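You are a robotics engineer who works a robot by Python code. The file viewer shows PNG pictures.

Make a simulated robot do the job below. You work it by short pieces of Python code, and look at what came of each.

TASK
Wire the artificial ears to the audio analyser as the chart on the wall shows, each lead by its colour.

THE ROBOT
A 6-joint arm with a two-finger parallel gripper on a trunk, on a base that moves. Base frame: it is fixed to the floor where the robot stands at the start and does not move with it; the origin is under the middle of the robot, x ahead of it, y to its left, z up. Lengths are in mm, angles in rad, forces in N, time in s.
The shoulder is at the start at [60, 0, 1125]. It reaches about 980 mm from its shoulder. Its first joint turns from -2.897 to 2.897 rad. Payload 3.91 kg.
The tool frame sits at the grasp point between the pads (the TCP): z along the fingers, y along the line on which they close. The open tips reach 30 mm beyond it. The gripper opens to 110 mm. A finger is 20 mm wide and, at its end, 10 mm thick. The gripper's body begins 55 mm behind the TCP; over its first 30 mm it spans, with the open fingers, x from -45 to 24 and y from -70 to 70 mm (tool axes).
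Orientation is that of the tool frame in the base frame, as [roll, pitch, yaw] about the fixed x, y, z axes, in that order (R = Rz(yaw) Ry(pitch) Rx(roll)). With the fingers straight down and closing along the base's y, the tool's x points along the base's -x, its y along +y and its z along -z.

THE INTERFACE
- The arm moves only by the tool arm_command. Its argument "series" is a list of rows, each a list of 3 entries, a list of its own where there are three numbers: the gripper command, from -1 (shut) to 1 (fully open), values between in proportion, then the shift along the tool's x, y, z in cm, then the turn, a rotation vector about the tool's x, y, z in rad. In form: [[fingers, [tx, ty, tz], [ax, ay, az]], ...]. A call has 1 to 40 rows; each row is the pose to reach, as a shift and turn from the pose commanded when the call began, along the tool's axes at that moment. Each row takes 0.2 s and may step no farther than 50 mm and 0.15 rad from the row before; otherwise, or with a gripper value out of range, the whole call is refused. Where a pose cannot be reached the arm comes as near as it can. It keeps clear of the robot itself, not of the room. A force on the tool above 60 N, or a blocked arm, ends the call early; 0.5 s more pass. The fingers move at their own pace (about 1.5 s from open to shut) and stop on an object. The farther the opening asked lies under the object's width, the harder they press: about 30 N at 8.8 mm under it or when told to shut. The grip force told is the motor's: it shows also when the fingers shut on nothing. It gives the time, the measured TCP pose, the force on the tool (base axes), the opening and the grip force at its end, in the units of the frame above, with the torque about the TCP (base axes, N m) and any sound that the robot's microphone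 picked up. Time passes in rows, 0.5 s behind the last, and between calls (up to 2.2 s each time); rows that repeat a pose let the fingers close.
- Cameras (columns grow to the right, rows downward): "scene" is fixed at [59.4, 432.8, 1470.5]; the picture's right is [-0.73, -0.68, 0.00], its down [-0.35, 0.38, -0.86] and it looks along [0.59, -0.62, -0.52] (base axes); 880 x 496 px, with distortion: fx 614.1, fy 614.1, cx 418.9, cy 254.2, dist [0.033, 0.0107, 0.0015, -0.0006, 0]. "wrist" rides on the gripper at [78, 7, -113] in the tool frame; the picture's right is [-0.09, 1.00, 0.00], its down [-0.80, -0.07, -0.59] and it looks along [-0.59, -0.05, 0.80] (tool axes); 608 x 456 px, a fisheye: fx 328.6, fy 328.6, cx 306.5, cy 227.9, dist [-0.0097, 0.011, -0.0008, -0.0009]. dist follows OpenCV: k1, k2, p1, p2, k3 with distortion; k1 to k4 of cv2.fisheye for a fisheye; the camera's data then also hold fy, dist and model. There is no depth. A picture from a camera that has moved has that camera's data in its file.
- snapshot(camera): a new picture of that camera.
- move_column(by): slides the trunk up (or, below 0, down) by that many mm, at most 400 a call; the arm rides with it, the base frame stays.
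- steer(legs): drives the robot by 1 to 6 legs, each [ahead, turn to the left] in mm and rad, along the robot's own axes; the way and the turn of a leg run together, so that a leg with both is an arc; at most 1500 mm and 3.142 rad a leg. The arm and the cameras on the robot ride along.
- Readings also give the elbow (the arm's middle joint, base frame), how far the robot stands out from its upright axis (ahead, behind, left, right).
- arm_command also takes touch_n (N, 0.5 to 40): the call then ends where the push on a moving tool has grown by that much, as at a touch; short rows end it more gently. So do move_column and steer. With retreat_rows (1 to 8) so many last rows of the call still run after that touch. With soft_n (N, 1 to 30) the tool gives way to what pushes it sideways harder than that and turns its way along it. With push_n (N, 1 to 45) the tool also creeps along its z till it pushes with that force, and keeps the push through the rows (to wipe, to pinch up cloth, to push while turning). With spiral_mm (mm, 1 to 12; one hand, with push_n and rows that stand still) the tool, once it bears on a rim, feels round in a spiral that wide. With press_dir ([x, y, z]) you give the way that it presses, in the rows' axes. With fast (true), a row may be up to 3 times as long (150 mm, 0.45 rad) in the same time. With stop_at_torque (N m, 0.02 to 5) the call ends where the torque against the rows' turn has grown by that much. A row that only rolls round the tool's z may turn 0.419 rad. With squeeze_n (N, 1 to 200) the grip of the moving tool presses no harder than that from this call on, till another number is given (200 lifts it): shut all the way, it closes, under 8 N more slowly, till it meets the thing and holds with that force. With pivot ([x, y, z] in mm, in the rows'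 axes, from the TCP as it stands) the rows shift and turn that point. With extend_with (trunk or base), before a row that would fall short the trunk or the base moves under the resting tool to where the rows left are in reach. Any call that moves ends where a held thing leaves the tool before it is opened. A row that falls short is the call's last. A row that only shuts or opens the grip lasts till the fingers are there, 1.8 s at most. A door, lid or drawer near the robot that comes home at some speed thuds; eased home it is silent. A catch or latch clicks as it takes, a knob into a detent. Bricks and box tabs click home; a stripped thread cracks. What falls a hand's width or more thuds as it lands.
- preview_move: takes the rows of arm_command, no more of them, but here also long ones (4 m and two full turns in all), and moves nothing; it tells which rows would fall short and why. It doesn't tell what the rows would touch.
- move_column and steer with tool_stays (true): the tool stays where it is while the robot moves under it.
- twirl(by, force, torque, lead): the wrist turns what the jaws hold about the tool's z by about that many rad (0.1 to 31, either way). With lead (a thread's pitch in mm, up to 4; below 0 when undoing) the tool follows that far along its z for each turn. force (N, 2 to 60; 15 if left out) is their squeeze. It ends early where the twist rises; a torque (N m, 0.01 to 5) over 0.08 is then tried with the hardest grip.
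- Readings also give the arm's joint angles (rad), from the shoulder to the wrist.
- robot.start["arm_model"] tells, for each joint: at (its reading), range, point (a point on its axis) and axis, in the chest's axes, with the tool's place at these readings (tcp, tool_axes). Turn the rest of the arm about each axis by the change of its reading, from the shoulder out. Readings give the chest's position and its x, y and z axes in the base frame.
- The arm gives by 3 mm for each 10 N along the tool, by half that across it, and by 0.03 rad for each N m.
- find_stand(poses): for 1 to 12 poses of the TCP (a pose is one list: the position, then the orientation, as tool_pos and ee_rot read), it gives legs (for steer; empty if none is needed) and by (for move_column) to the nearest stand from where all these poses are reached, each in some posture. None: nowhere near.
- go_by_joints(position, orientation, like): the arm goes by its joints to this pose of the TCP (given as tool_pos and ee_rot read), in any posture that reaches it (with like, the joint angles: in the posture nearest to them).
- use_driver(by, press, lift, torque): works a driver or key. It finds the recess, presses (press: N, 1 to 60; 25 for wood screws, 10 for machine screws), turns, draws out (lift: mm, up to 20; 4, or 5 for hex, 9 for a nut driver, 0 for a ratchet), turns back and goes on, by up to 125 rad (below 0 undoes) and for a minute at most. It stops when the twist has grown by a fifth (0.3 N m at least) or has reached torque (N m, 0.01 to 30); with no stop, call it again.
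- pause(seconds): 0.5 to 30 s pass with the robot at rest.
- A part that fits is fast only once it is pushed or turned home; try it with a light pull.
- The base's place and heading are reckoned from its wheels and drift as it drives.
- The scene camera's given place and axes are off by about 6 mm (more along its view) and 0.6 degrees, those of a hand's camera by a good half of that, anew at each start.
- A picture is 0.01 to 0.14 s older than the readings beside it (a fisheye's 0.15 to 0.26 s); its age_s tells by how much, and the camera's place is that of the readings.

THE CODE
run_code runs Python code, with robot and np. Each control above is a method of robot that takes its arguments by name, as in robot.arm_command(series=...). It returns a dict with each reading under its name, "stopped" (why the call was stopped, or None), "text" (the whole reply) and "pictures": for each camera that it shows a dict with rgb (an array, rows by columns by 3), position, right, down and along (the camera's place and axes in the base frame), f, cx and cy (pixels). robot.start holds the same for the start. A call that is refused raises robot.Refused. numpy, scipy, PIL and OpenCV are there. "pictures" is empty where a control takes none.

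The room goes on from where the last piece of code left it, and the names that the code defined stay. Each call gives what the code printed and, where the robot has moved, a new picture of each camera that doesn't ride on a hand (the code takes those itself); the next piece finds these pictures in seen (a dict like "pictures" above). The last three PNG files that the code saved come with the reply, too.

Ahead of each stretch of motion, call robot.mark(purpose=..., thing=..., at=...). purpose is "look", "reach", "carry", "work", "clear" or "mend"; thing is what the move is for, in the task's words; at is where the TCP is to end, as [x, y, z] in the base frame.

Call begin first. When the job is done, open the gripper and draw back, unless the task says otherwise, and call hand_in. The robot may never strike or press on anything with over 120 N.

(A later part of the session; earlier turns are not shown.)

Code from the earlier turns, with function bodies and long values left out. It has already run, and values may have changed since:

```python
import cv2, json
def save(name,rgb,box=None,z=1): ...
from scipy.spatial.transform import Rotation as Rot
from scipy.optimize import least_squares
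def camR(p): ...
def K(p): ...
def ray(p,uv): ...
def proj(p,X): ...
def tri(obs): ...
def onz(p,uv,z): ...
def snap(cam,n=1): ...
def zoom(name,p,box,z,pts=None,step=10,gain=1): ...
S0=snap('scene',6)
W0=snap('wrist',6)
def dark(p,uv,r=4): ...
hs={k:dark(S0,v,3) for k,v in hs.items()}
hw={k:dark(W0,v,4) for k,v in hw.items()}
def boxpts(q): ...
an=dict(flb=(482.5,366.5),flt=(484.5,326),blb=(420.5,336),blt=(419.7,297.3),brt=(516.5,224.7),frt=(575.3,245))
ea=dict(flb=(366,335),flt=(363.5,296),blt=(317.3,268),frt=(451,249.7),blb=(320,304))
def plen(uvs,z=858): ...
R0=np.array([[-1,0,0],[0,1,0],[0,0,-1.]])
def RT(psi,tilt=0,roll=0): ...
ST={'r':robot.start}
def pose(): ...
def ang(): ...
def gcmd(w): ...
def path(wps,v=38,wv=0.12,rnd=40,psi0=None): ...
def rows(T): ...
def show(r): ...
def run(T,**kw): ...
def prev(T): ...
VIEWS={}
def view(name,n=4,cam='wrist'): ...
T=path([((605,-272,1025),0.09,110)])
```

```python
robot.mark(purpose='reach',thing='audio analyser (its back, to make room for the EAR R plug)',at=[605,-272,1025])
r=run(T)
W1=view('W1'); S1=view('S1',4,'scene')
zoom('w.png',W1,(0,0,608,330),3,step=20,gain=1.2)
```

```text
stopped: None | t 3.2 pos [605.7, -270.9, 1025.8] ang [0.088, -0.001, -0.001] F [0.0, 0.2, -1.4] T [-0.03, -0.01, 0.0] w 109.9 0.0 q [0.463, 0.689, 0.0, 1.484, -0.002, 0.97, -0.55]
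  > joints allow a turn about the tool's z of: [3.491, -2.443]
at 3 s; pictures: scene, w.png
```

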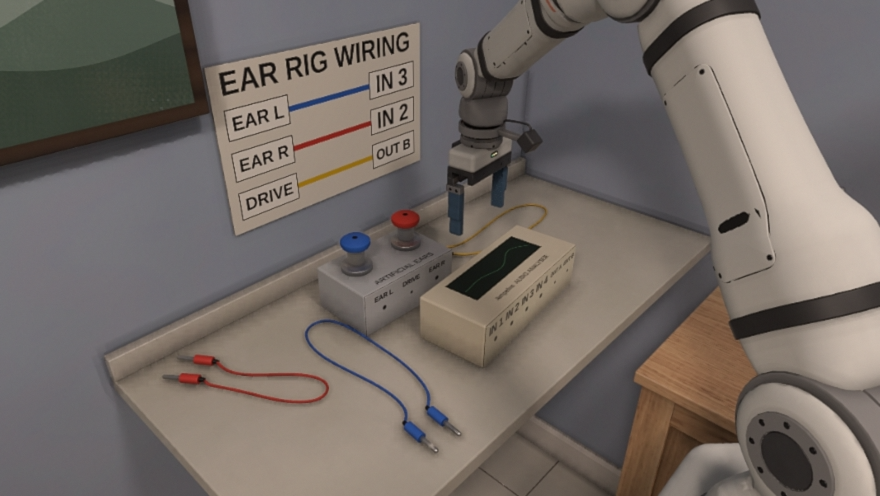

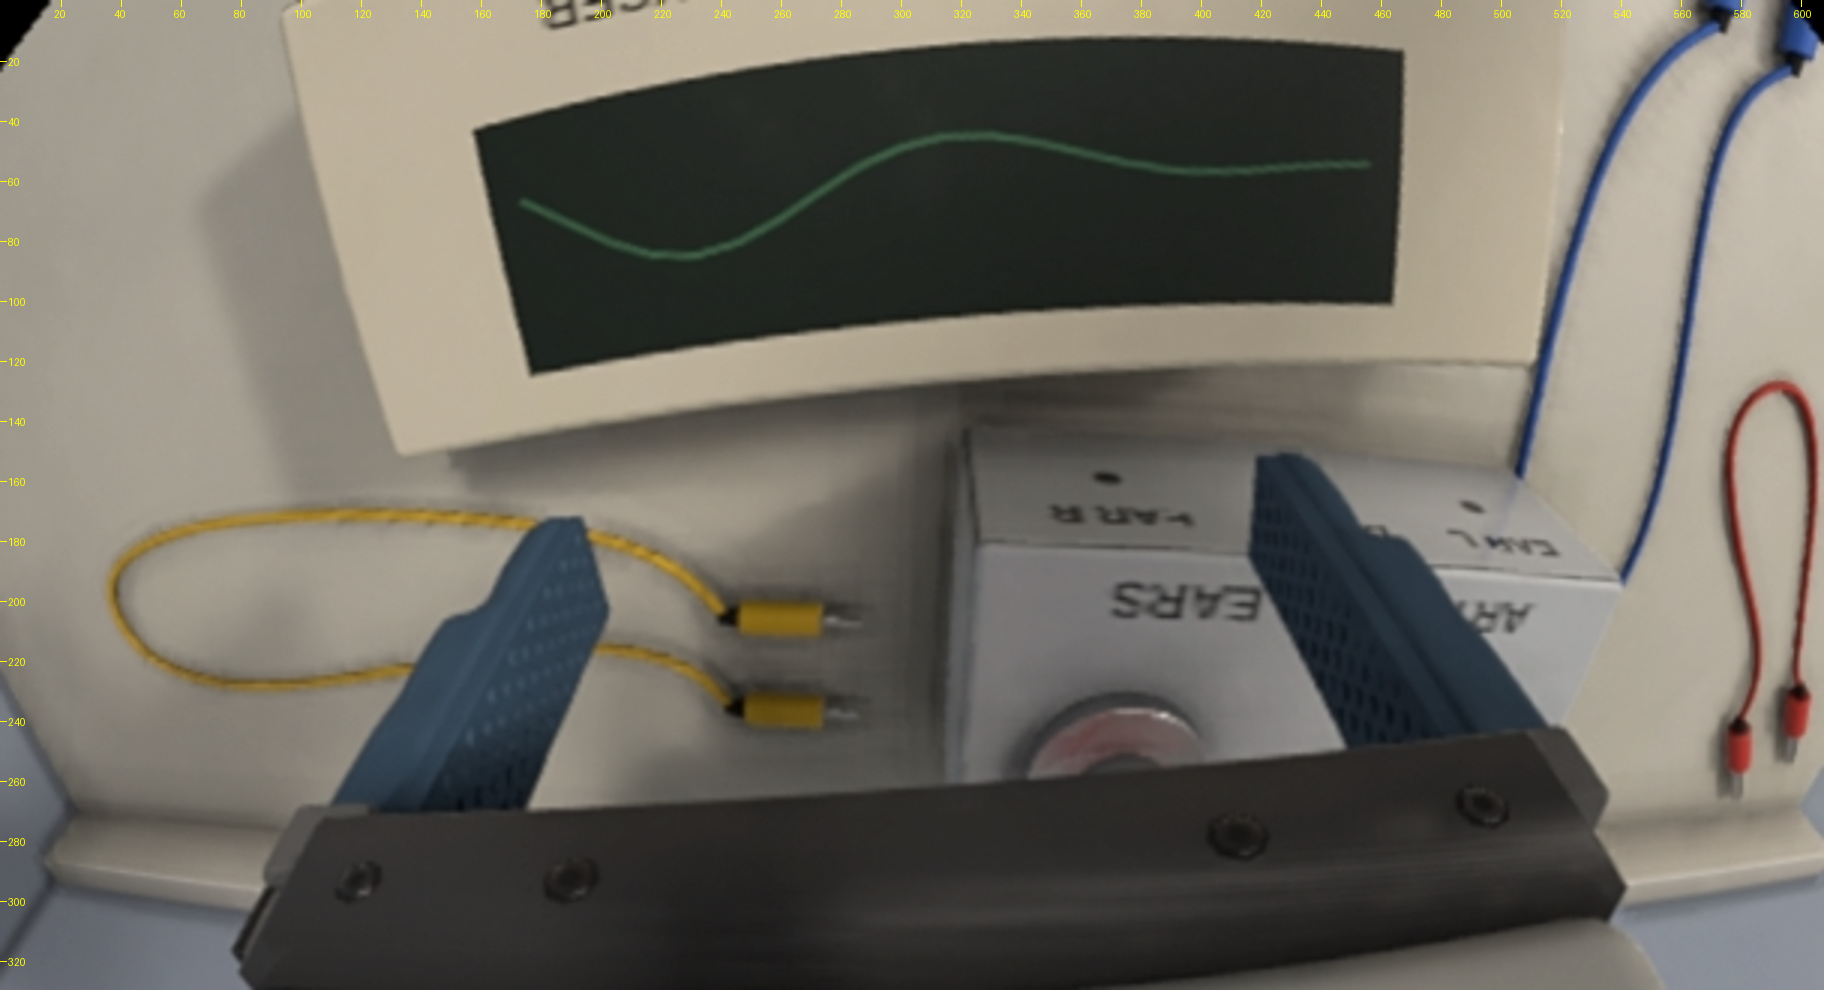

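```python
zoom('a.png',W1,(220,130,420,260),8,gain=1.5)
zoom('b.png',W1,(440,0,608,280),5,gain=1.3)
zoom('c.png',S0,(435,225,555,310),12,gain=1.3)
def corner(p,uv,win=4):
    g=cv2.cvtColor(p['rgb'],cv2.COLOR_RGB2GRAY).astype(np.float32)
    c=np.array([[uv]],np.float32); cv2.cornerSubPix(g,c,(win,win),(-1,-1),(3,40,.001)); return c[0,0].astype(float)
np.set_printoptions(precision=2)
for uv in [(157,43),(176,125),(464,101),(467,16)]: print(corner(W1,uv))
for uv in [(541,246),(511,236),(445,286),(476.5,299.5)]: print(corner(S0,uv,3))
print(dark(W1,(368.5,159),7),dark(W1,(490,168.5),6))
```

```text
[157.14  43.17]
[176.42 124.72]
[463.6  101.03]
[467.46  16.51]
[540.58 246.18]
[510.87 235.75]
[445.02 286.15]
[476.85 299.78]
[368.49 158.77] [490.24 168.52]
at 3 s; pictures: a.png, b.png, c.png
```

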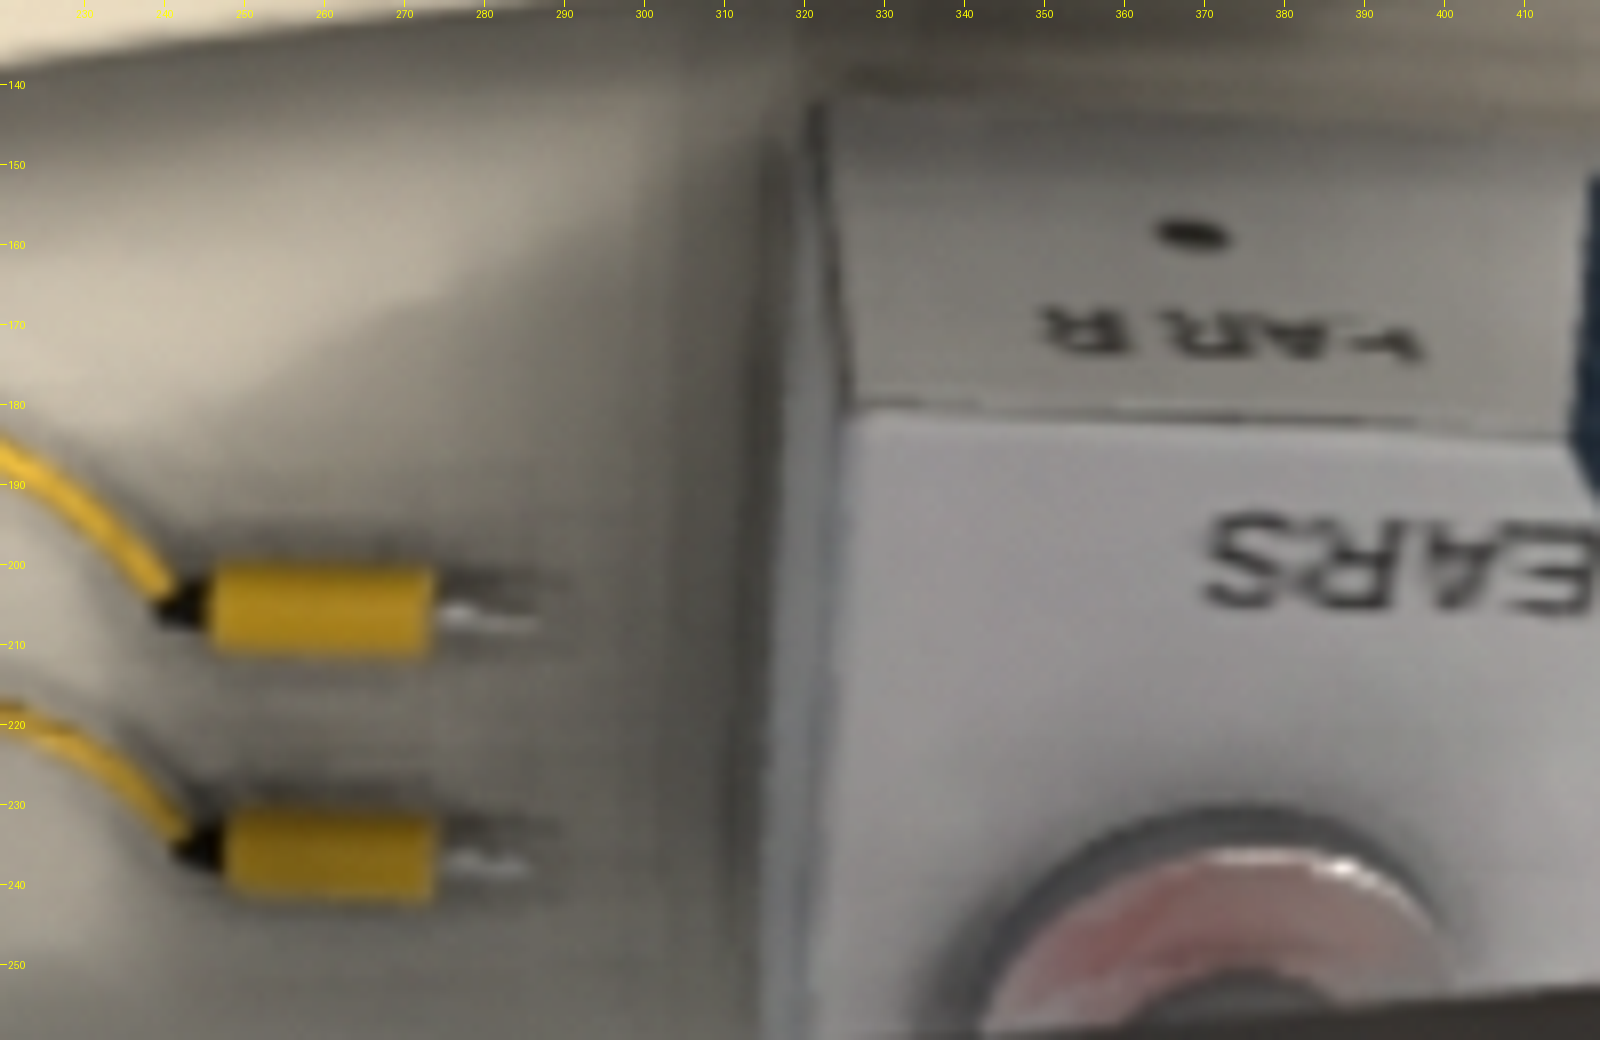

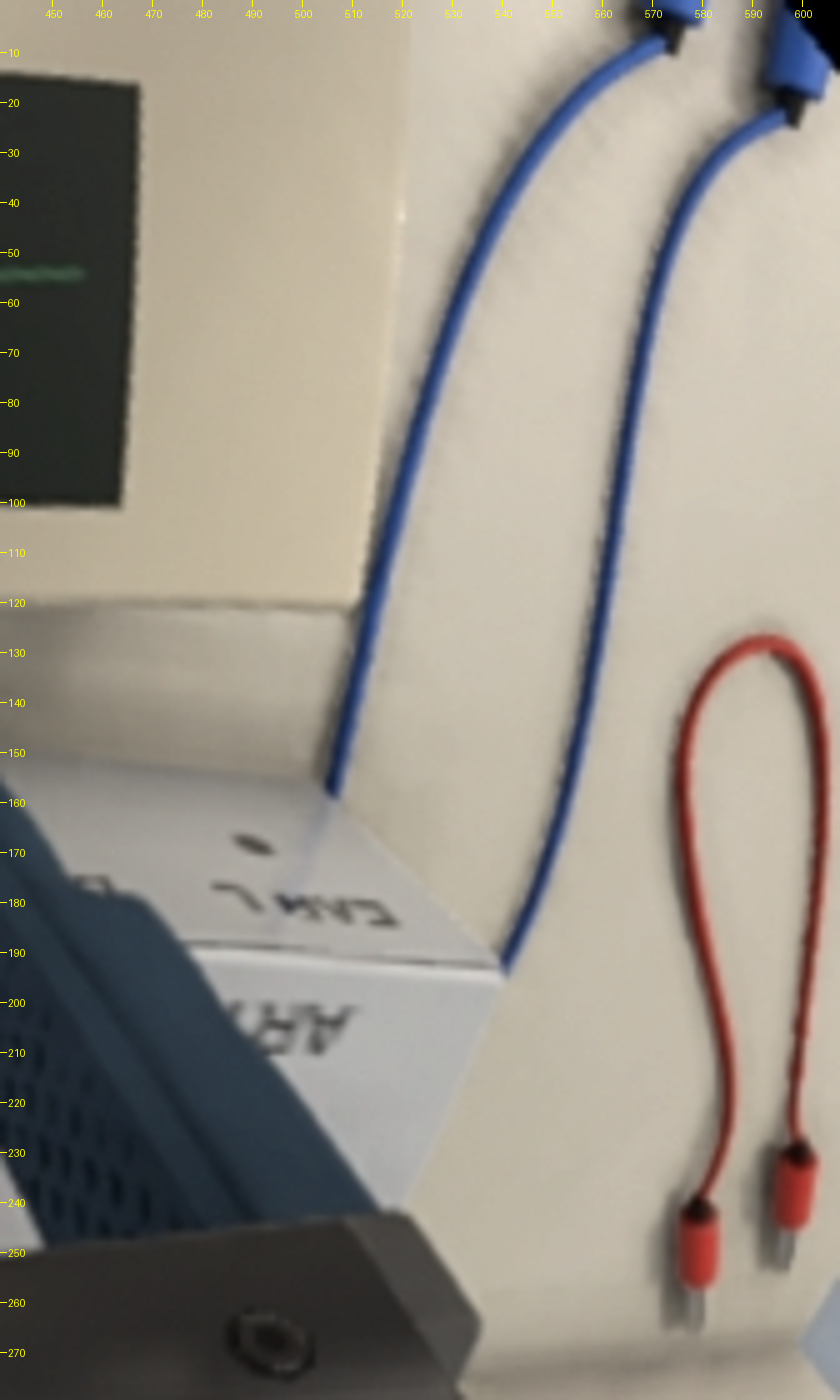

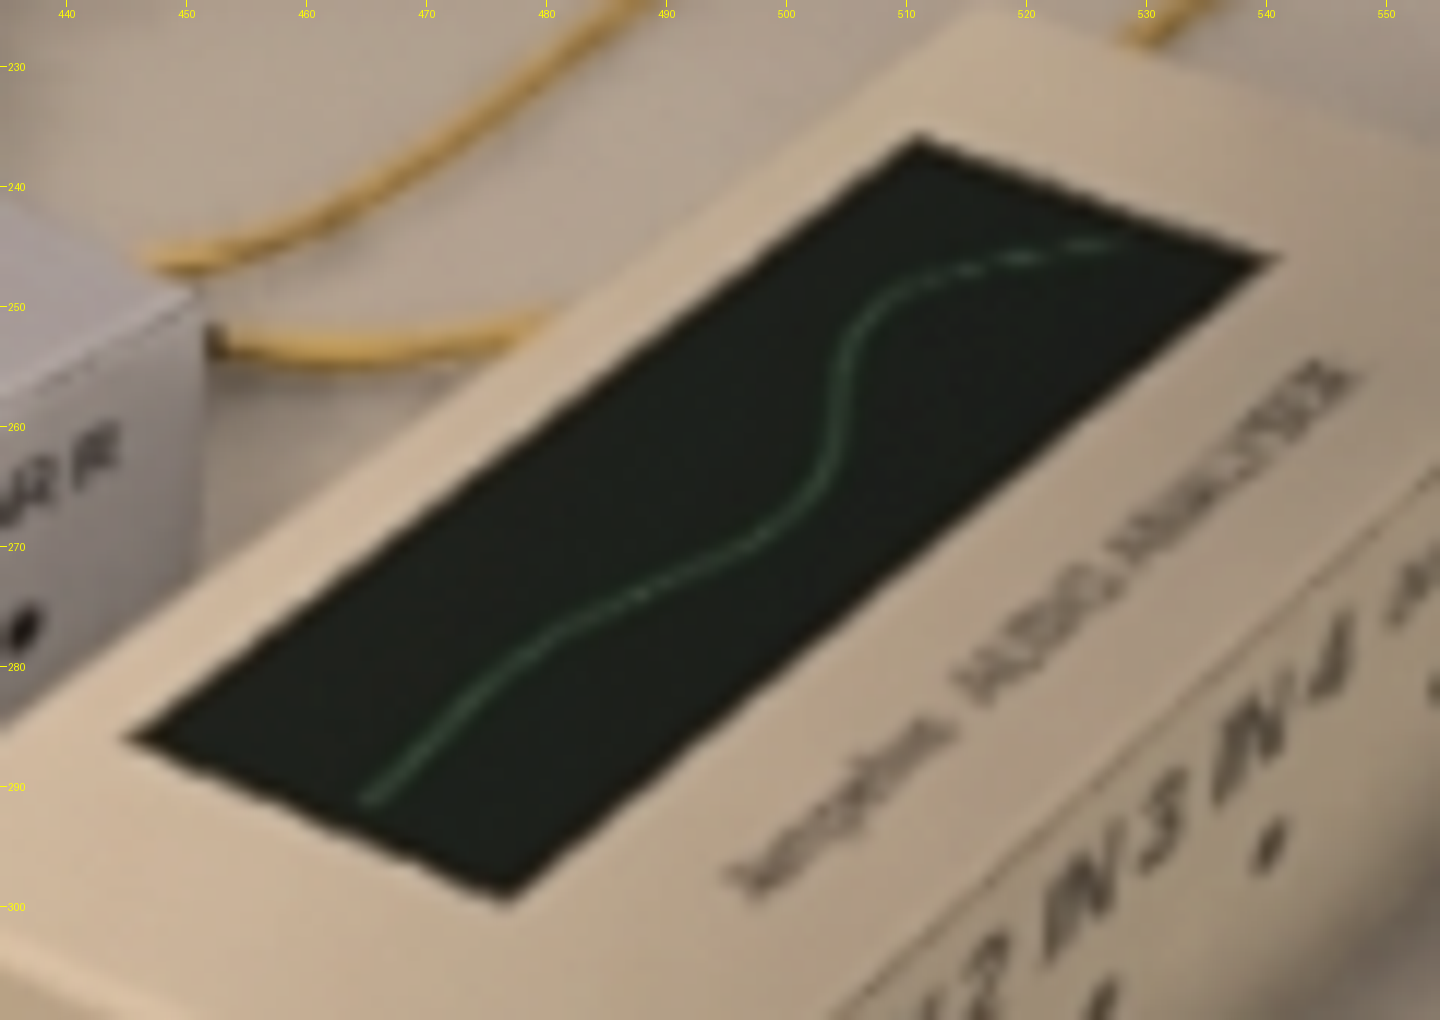

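```python
VIEWS['S']=S0
PAR={}; PRI={}
def par(n,v,s=None):
    PAR[n]=np.atleast_1d(np.array(v,float))
    if s is not None: PRI[n]=(PAR[n].copy(),np.broadcast_to(np.array(s,float),PAR[n].shape).copy())
par('sr',[0,0,0],.008);par('sp',[0,0,0],6);par('wr',[0,0,0],.005);par('wp',[0,0,0],3);par('zt',858,30)
par('A0',[464,-136,.093],[50,50,.3]);par('Adim',[290,116,75],20);par('Ah',[32,79,126,172,223,268],20);par('hh',33,10);par('Ahh',33,10);par('scr',[40,250,45,103],30)
par('E0',[645,-69,-.029],[50,50,.3]);par('Edim',[197,117,74],20);par('Eh',[40,101,162],20)
def cam(p,P=None,name=None):
    P=P or PAR; q=dict(p); R=camR(p); o=np.array(p['position'],float)
    if p['model']=='fisheye':
        tR=p['tR']; R=tR@Rot.from_rotvec(P['wr']).as_matrix()@tR.T@R; o=o+tR@P['wp']
        if name and 'v_'+name in P:
            d=P['v_'+name]; R=Rot.from_rotvec(d[3:]).as_matrix()@R; o=o+d[:3]
    else:
        R=Rot.from_rotvec(P['sr']).as_matrix()@R; o=o+P['sp']
    q['right'],q['down'],q['along']=R.T; q['position']=o; return q
def C(name): return cam(VIEWS[name],PAR,name)
def bx(P,b,s,d,h):
    x,y,a=P[b]; return np.array([x+s*np.sin(a)+d*np.cos(a),y-s*np.cos(a)+d*np.sin(a),P['zt'][0]+h])
AH=['IN1','IN2','IN3','IN4','OA','OB'];EH=['EL','DR','ER']
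def pt(n,P=None):
    P=P or PAR
    if '.' in n:
        b,k=n.split('.'); L,D,H=P[b[0]+'dim']
        if k in AH: return bx(P,b,P['Ah'][AH.index(k)],0,P['Ahh'][0])
        if k in EH: return bx(P,b,P['Eh'][EH.index(k)],0,P['hh'][0])
        if k[0]=='s': return bx(P,b,P['scr'][0 if k[2]=='l' else 1],P['scr'][2 if k[1]=='f' else 3],H+.3)
        return bx(P,b,0 if k[1]=='l' else L,0 if k[0]=='f' else D,0 if k[2]=='b' else H)
    v=P[n]
    return v if len(v)==3 else np.r_[v,P['zt'][0]+ZOFF[n]]
ZOFF={}; OBS=[]
def ob(v,n,uv,s=.4): OBS.append((v,n,np.array(uv,float),s))
EXTRA=[]
def solve(verbose=True):
    for v in set(o[0] for o in OBS):
        if VIEWS[v]['model']=='fisheye' and 'v_'+v not in PAR: par('v_'+v,np.zeros(6),[.25]*3+[.0007]*3)
    ks=list(PAR); ix=np.cumsum([0]+[len(PAR[k]) for k in ks])
    un=lambda x:{k:x[ix[i]:ix[i+1]] for i,k in enumerate(ks)}
    vs=sorted(set(o[0] for o in OBS)); by={v:[o for o in OBS if o[0]==v] for v in vs}
    def f(x):
        P=un(x); r=[]
        for v in vs:
            o=by[v]; e=proj(cam(VIEWS[v],P,v),[pt(a[1],P) for a in o]).reshape(-1,2)-np.array([a[2] for a in o])
            r.append((e/np.array([a[3] for a in o])[:,None]).ravel())
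        r+=[(P[k]-m)/s for k,(m,s) in PRI.items()]
        r+=[np.atleast_1d(g(P)) for g in EXTRA]
        return np.concatenate(r)
    x0=np.concatenate([PAR[k] for k in ks]); r=least_squares(f,x0,x_scale='jac',loss='soft_l1',f_scale=2)
    PAR.update({k:v.copy() for k,v in un(r.x).items()})
    sd=un(np.sqrt(np.diag(np.linalg.pinv(r.jac.T@r.jac)))); ST['sd']=sd
    print('cost',r.cost,'n',len(OBS))
    if verbose:
        for k in ks:
            if not k.startswith('v_'): print(k,np.round(PAR[k],4 if k in('sr','wr') or k[0] in 'AE' and k[1].isdigit() else 1).tolist(),'+-',np.round(sd[k],4 if k in('sr','wr') else 2).tolist())
    for v,n,uv,s in OBS:
        e=proj(C(v),pt(n))-uv
        if np.abs(e).max()>2.5*s: print('res',v,n,e)
for k in AH: ob('S','A0.'+k,hs[k],.3)
for k in EH: ob('S','E0.'+k,hs[k],.3)
for k in hw: ob('W0','A0.'+k,hw[k],.3)
for k,v in an.items(): ob('S','A0.'+k,v,1)
for k,v in ea.items(): ob('S','E0.'+k,v,1)
for k,a,b in [('sfr',(157.14,43.17),(540.9,246.1)),('sbr',(176.42,124.72),(510.87,235.75)),('sbl',(463.6,101.03),(444.9,286.1)),('sfl',(467.46,16.51),(476.85,299.78))]:
    ob('W1','A0.'+k,a,.4); ob('S','A0.'+k,b,.4)
ob('W1','E0.ER',(368.49,158.77),.3);ob('W1','E0.EL',(490.24,168.52),.3)
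ob('W1','E0.frt',(324.5,180.5),1);ob('W1','E0.flt',(541,193.5),1);ob('W1','E0.frb',(321,142),1.2);ob('W1','A0.brt',(132.5,151.7),1.2);ob('W1','A0.blt',(511.5,121.5),1.2);ob('W0','A0.frb',(262,233),1.5)
def blob(p,uv,col,r=22):
    a=p['rgb'].astype(float); u,v=int(uv[0]),int(uv[1])
    m={'r':a[...,0]-(a[...,1]+a[...,2])/2,'b':a[...,2]-a[...,0],'y':(a[...,0]+a[...,1])/2-a[...,2]}[col]
    bg=np.median(m[max(v-r,0):v+r,max(u-r,0):u+r]); th=bg+.45*(m[v-1:v+2,u-1:u+2].mean()-bg)
    z=4; M=cv2.resize(m,None,fx=z,fy=z,interpolation=cv2.INTER_CUBIC)>th
    dt=cv2.distanceTransform(M.astype(np.uint8),cv2.DIST_L2,5); k=max(3,int(dt[v*z-8:v*z+8,u*z-8:u*z+8].max()*1.2))|1
    M=cv2.morphologyEx(M.astype(np.uint8),cv2.MORPH_OPEN,cv2.getStructuringElement(cv2.MORPH_ELLIPSE,(k,k)))
    n,lab=cv2.connectedComponents(M); yy,xx=np.nonzero(lab==lab[v*z+2,u*z+2]); return np.array([(xx.mean()+.5)/z-.5,(yy.mean()+.5)/z-.5])
for n,x0,obs in [('b1',(446,-14),[('S',(437,415)),('W0',(517,193))]),('b2',(449,26),[('S',(414,431)),('W0',(535,193))]),('r1',(755,173),[('S',(189,378)),('W1',(598,237))]),('r2',(776,138),[('S',(203,359)),('W1',(579,249))])]:
    par(n,x0); ZOFF[n]=6.7
    for v,uv in obs:
        c=blob(VIEWS[v],uv,n[0]); print(n,v,c); ob(v,n,c,.5)
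solve()
for k in ['A0.blt','A0.brt','A0.flb','E0.frt','E0.flt','E0.ER','E0.DR','E0.EL','A0.IN2','A0.IN3','A0.OB']: print(k,pt(k))
zt=PAR['zt'][0]
for uv in [(239,205),(245.7,205.6),(273.5,206),(288,206.5),(260,200),(260,211.3),(241,236),(247.5,236.3),(274,236.7),(287,237.5)]: print(uv,onz(C('W1'),uv,zt+5.5))
for uv in [(162,376),(178.5,377.3),(198,378.3),(204.5,379),(176.5,356.7),(193,358.3),(212,360.3),(218,361)]: print(uv,onz(C('S'),uv,zt+6.7))
```

```text
b1 S [436.04 414.72]
b1 W0 [516.8  193.41]
b2 S [413.17 430.24]
b2 W0 [535.04 194.22]
r1 S [188.39 377.77]
r1 W1 [598.95 238.49]
r2 S [202.58 359.25]
r2 W1 [579.95 250.33]
cost 17.30478677190277 n 49
sr [0.005, -0.003, 0.0031] +- [0.0026, 0.0036, 0.0032]
sp [0.9, 1.3, -3.9] +- [3.74, 3.66, 4.33]
wr [-0.0058, -0.005, 0.0022] +- [0.0027, 0.0032, 0.0031]
wp [0.1, -0.5, -1.0] +- [2.78, 2.84, 2.85]
zt [854.0] +- [3.53]
A0 [464.7406, -128.4211, 0.0943] +- [2.83, 2.92, 0.0]
Adim [286.0, 118.3, 77.0] +- [1.78, 0.91, 1.12]
Ah [28.0, 73.9, 119.9, 165.9, 215.0, 260.7] +- [1.27, 1.17, 1.23, 1.31, 1.4, 1.5]
hh [37.0] +- [0.83]
Ahh [37.6] +- [1.0]
scr [44.4, 243.9, 45.1, 104.3] +- [0.91, 1.48, 0.61, 0.71]
E0 [644.239, -60.765, -0.0304] +- [2.81, 2.97, 0.0]
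Edim [197.1, 119.2, 76.3] +- [1.38, 2.06, 1.19]
Eh [38.2, 98.4, 158.3] +- [0.95, 1.17, 1.14]
b1 [449.4, -7.0] +- [2.82, 2.92]
b2 [452.9, 33.2] +- [2.83, 2.91]
r1 [756.5, 179.7] +- [3.14, 3.15]
r2 [778.3, 145.2] +- [3.15, 3.13]
A0.blt [ 582.51 -117.28  931.03]
A0.brt [ 609.44 -402.03  931.03]
A0.flb [ 464.74 -128.42  854.01]
E0.frt [ 638.24 -257.77  930.31]
E0.flt [644.24 -60.77 930.31]
E0.ER [ 639.42 -219.01  890.98]
E0.DR [ 641.24 -159.15  890.98]
E0.EL [643.08 -98.94 890.98]
A0.IN2 [ 471.7  -202.    891.59]
A0.IN3 [ 476.03 -247.8   891.59]
A0.OB [ 489.28 -387.95  891.59]
(239, 205) [ 704.84 -340.65  859.51]
(245.7, 205.6) [ 705.69 -333.68  859.51]
(273.5, 206) [ 706.56 -304.87  859.51]
(288, 206.5) [ 707.32 -290.05  859.51]
(260, 200) [ 699.17 -318.21  859.51]
(260, 211.3) [ 712.93 -319.34  859.51]
(241, 236) [ 745.33 -343.42  859.51]
(247.5, 236.3) [ 745.76 -336.15  859.51]
(274, 236.7) [ 746.41 -306.78  859.51]
(287, 237.5) [ 747.58 -292.58  859.51]
(162, 376) [787.01 203.39 860.71]
(178.5, 377.3) [767.17 188.92 860.71]
(198, 378.3) [744.86 171.31 860.71]
(204.5, 379) [736.75 165.84 860.71]
(176.5, 356.7) [810.73 168.86 860.71]
(193, 358.3) [789.41 154.2  860.71]
(212, 360.3) [764.7  137.59 860.71]
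(218, 361) [756.81 132.45 860.71]
at 3 s; pictures: none, as the robot has not moved
```

```python
aA=PAR['A0'][2]; nA=np.array([np.cos(aA),np.sin(aA),0])
p1=bx(PAR,'A0',143,118.3+18,0); p1[2]=907
robot.mark(purpose='reach',thing='audio analyser (its back, to make room for the EAR R plug)',at=p1.round(1).tolist())
r=run(path([(np.r_[p1[:2],985],aA,110),(p1,aA,110)],v=25,rnd=20))
def line(d,step,w=None):
    p0,_=pose(); a=ang(); a[0]+=2*np.pi*np.round((ST['psi']-a[0])/(2*np.pi)); n=int(np.ceil(np.linalg.norm(d)/step))
    return np.array([np.r_[p0+np.array(d)*(i+1)/n,a,ST['w'] if w is None else w] for i in range(n)])
W2=view('W2')
if r['stopped'] is None:
    robot.mark(purpose='work',thing='audio analyser, eased forward to make room for the plugs',at=(p1-42*nA).round(1).tolist())
    r=run(line(-42*nA,2),touch_n=30)
W3=view('W3')
zoom('w.png',W3,(0,0,608,330),3,step=20,gain=1.3)
```

```text
stopped: stopped in row 7: the force on the tool passed its limit at 66 N (the readings are from after the stop); the commanded pose is now the measured one | t 5.0 pos [616.7, -258.7, 953.3] ang [0.105, 0.003, 0.074] F [-0.6, -0.5, 0.7] T [-0.02, -0.02, -0.03] w 109.9 0.0 q [0.457, 0.817, 0.0, 1.466, 0.082, 0.897, -0.614]
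  > joints allow a turn about the tool's z of: [3.491, -2.269]
  > stops so far: 1, the hardest at 66 N
  > stopped in row 7: the force on the tool passed its limit at 66 N (the readings are from after the stop); the commanded pose is now the measured one
at 5 s; hardest force stop 66 N; pictures: scene, w.png
```

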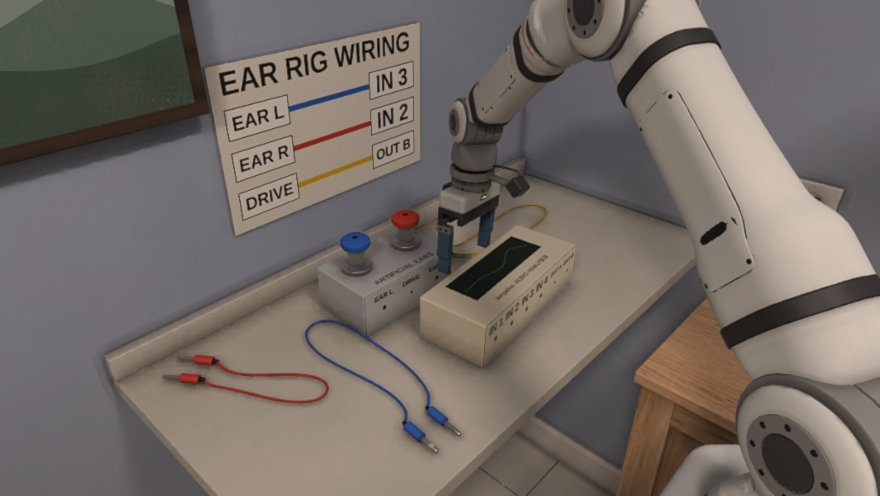

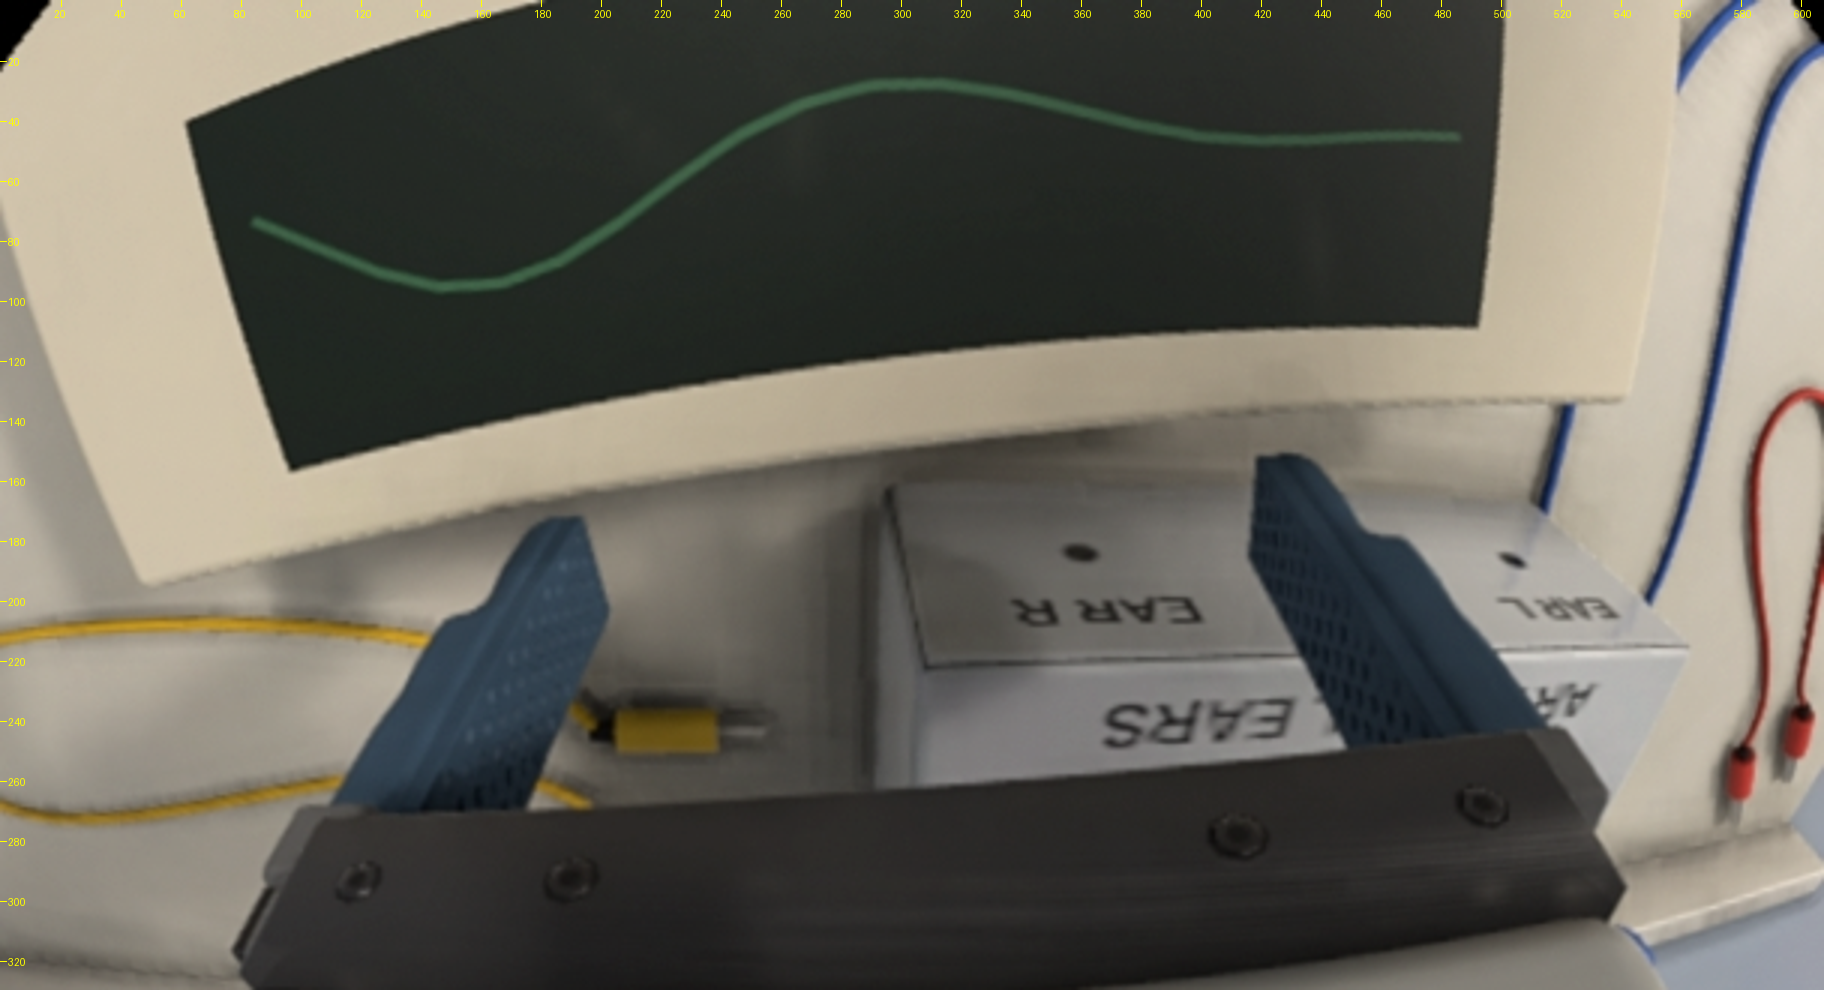

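```python
print(r['text'])
S3=view('S3',6,'scene')
for k in ['IN1','IN2','IN3','OB','EL','DR']: print(k,dark(S3,hs[k],3)-hs[k])
for k,uv in [('sbr',(96,156.5)),('sfr',(61.5,40)),('sbl',(492,108.5))]:
    c=corner(W3,uv); print(k,c,proj(C('W3'),pt('A0.'+k))-c)
for k,uv in [('ER',(359.5,183.5)),('EL',(503.5,186))]:
    c=dark(W3,uv,9); print(k,c,proj(C('W3'),pt('E0.'+k))-c)
tp,tR=pose()
fp=[tp+tR@np.array([x,y,z]) for x in(-10,10) for y in(-65,-55,55,65) for z in (30,)]
print(np.array(fp))
print('analyser back edge',bx(PAR,'A0',83,118.3,77))
zoom('a.png',W3,(380,110,520,260),8,pts=proj(C('W3'),fp),gain=1.5)
zoom('b.png',S3,(380,150,540,310),7,pts=proj(C('S3'),fp),gain=1.5)
zoom('c.png',W3,(120,140,260,280),8,pts=proj(C('W3'),fp),gain=1.5)
```

```text
time: 5.0
tool_pos: [616.7, -258.7, 953.3]
ee_rot: [3.068, 0.003, -3.037]
wrist_force: [-0.6, -0.5, 0.7]
wrist_torque: [-0.02, -0.02, -0.03]
grip_width: 109.9
finger_force: 0.0
joint angles: [0.457, 0.817, 0.0, 1.466, 0.082, 0.897, -0.614]
elbow: [345.8, -138.8, 1369.7]
joints allow a turn about the tool's z of: [3.491, -2.269]
trunk travel left (down, up): [-551.0, 59.0]
robot x, y, heading: [4.1, 2.0, -0.002]
stands out: [675.0, 260.0, 263.0, 335.0]
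chest position: [-2.1, 1.0, 1123.4]
chest axes: [[1.0, 0.0001, 0.001], [-0.0001, 1.0, -0.0006], [-0.001, 0.0006, 1.0]]
stops so far: 1, the hardest at 66 N
stopped in row 7: the force on the tool passed its limit at 66 N (the readings are from after the stop); the commanded pose is now the measured one
IN1 [-0.01  0.02]
IN2 [-0.02 -0.01]
IN3 [ 0.   -0.01]
OB [-0.06 -0.03]
EL [ 0.01 -0.  ]
DR [-0.   -0.01]
sbr [ 96.52 156.9 ] [-0.77  0.92]
sfr [61.31 40.28] [0.17 2.44]
sbl [492.19 108.72] [4.81 6.54]
ER [359.73 183.9 ] [1.75 5.13]
EL [503.9  186.28] [5.13 7.66]
[[ 633.29 -319.92  918.63]
 [ 632.24 -310.    919.37]
 [ 620.77 -200.9   927.46]
 [ 619.72 -190.98  928.19]
 [ 613.4  -322.01  918.57]
 [ 612.35 -312.09  919.31]
 [ 600.88 -202.99  927.4 ]
 [ 599.83 -193.07  928.13]]
analyser back edge [ 590.33 -199.91  931.01]
at 5 s; pictures: a.png, b.png, c.png
```

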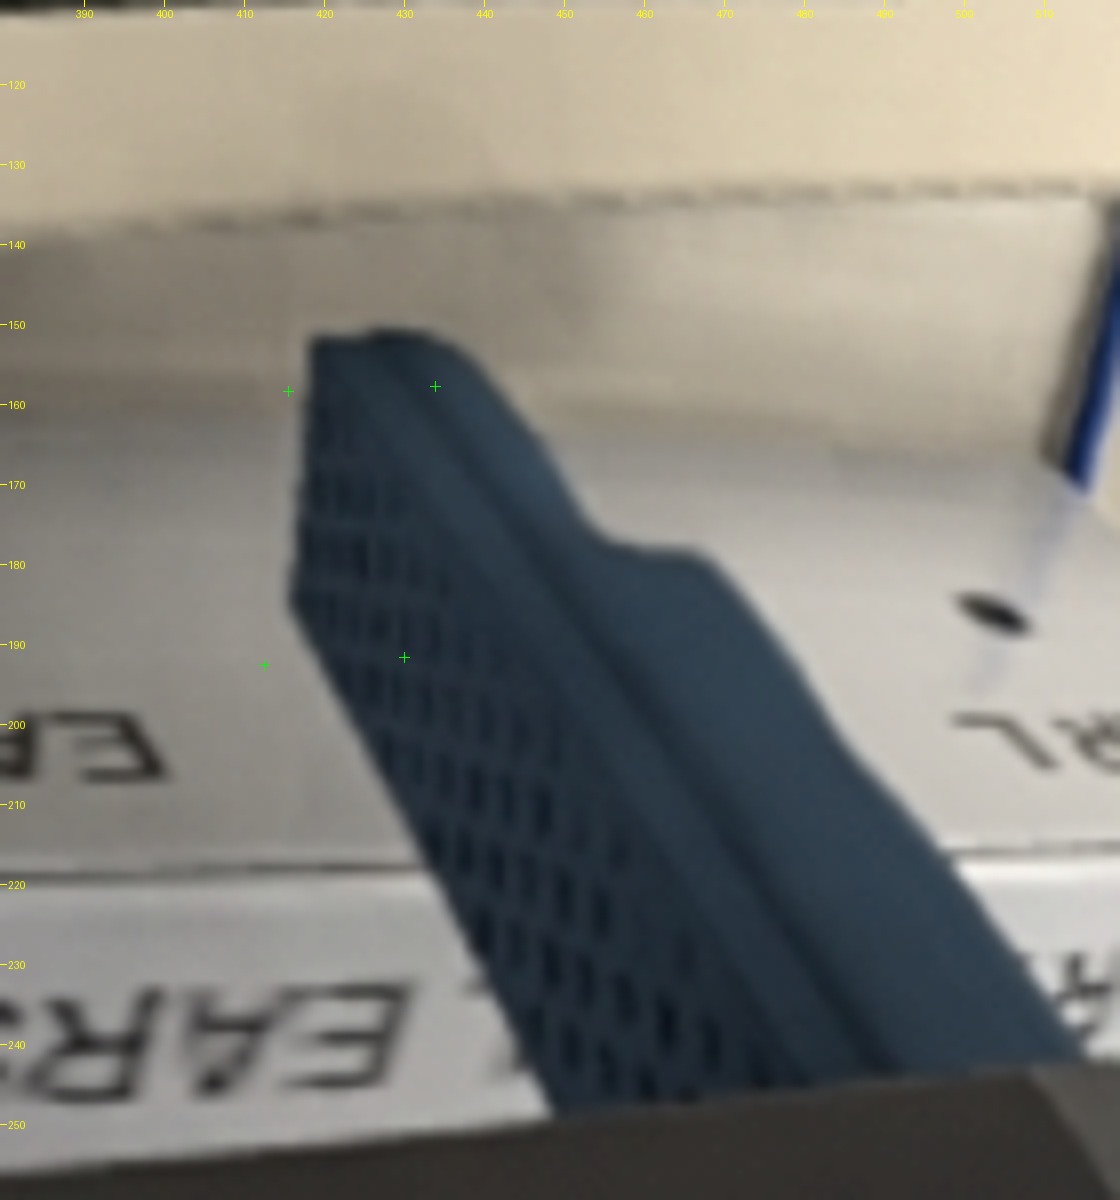

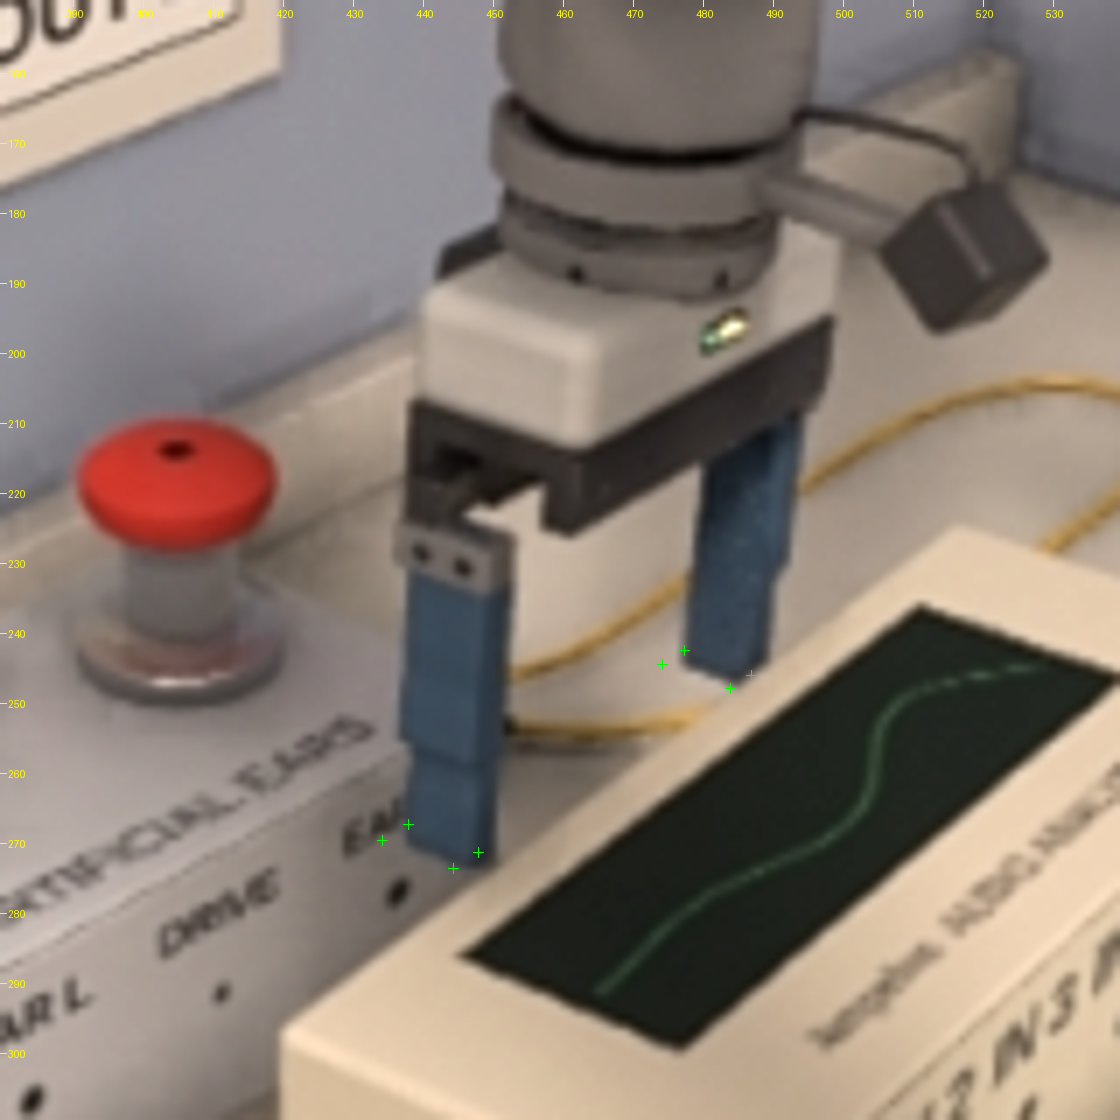

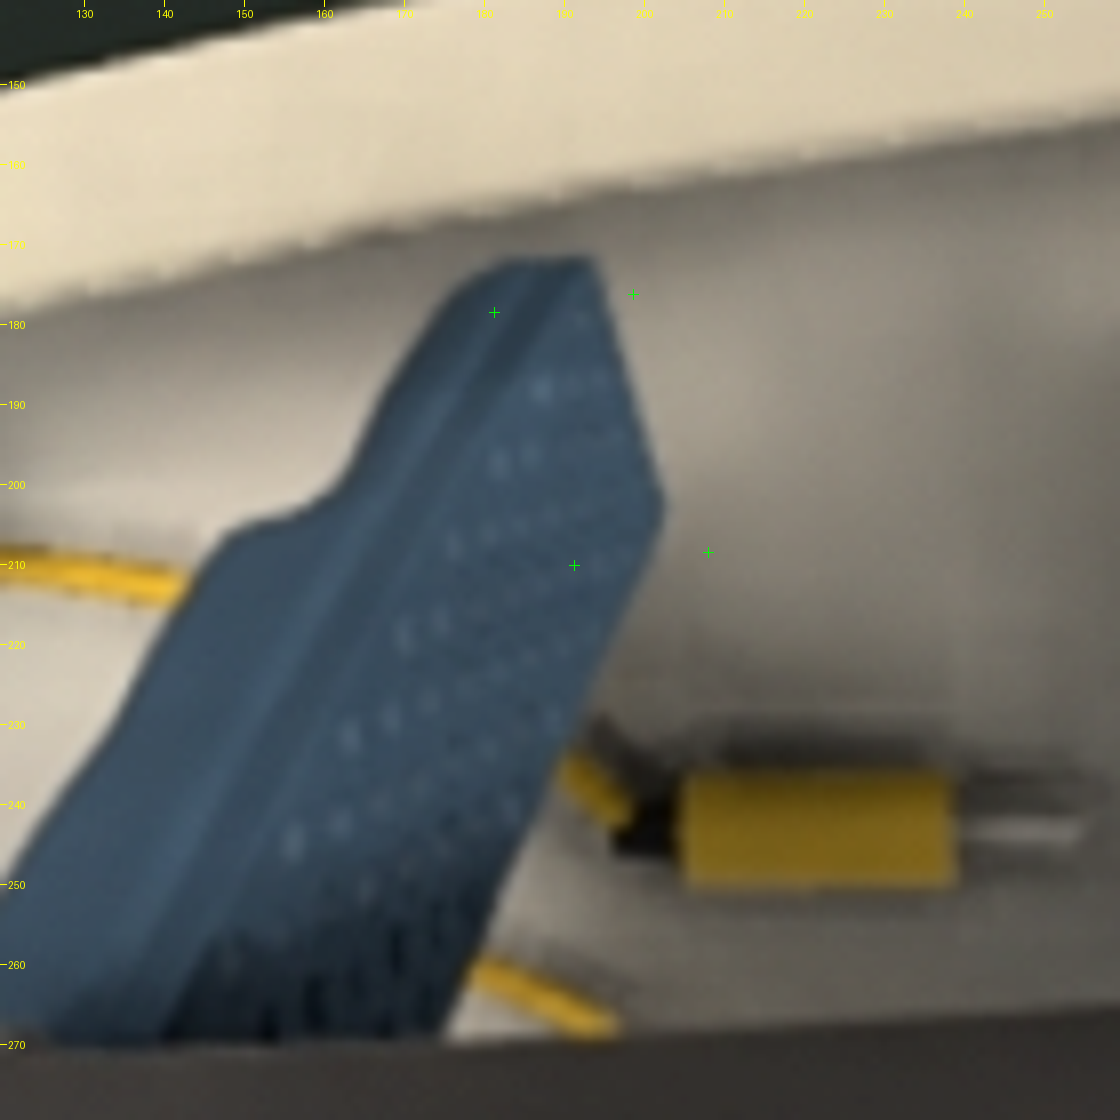

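```python
W4=view('W4',6)
print(W4['position'],W3['position'],W4['along'],W3['along'],W4['right'],W3['right'],W4['age_s'])
for k,uv in [('sbr',(96,156.5)),('sfr',(61.5,40)),('sbl',(492,108.5))]:
    c=corner(W4,uv,6); print(k,c,proj(C('W4'),pt('A0.'+k))-c)
for k,uv in [('ER',(359.5,183.5)),('EL',(503.5,186))]:
    c=dark(W4,uv,9); print(k,c,proj(C('W4'),pt('E0.'+k))-c)
print(np.abs(W4['rgb'].astype(float)-W3['rgb']).mean(),np.abs(W2['rgb'].astype(float)-W3['rgb']).mean())
b=onz(C('S'),(405,241.5),zt+77+3); print('red ear base',b)
for z in (975,985,995): print(z,onz(C('S'),(404.4,213.8),z))
zoom('w.png',W4,(0,0,608,456),3,step=20,gain=1.3)
```

```text
[ 537.2 -268.8 1066.9] [ 537.2 -268.8 1066.9] [ 0.59  0.07 -0.8 ] [ 0.59  0.07 -0.8 ] [-0.02  1.    0.07] [-0.02  1.    0.07] 0.241
sbr [ 96.42 156.89] [-0.67  0.93]
sfr [61.25 40.29] [0.22 2.43]
sbl [492.19 108.8 ] [4.81 6.46]
ER [359.72 183.9 ] [1.76 5.14]
EL [503.89 186.28] [5.13 7.66]
0.9386157279162819 3.412076311942136
red ear base [ 710.97 -216.54  934.01]
975 [ 728.63 -234.09  975.  ]
985 [ 715.03 -220.5   985.  ]
995 [ 701.43 -206.91  995.  ]
at 5 s; pictures: w.png
```

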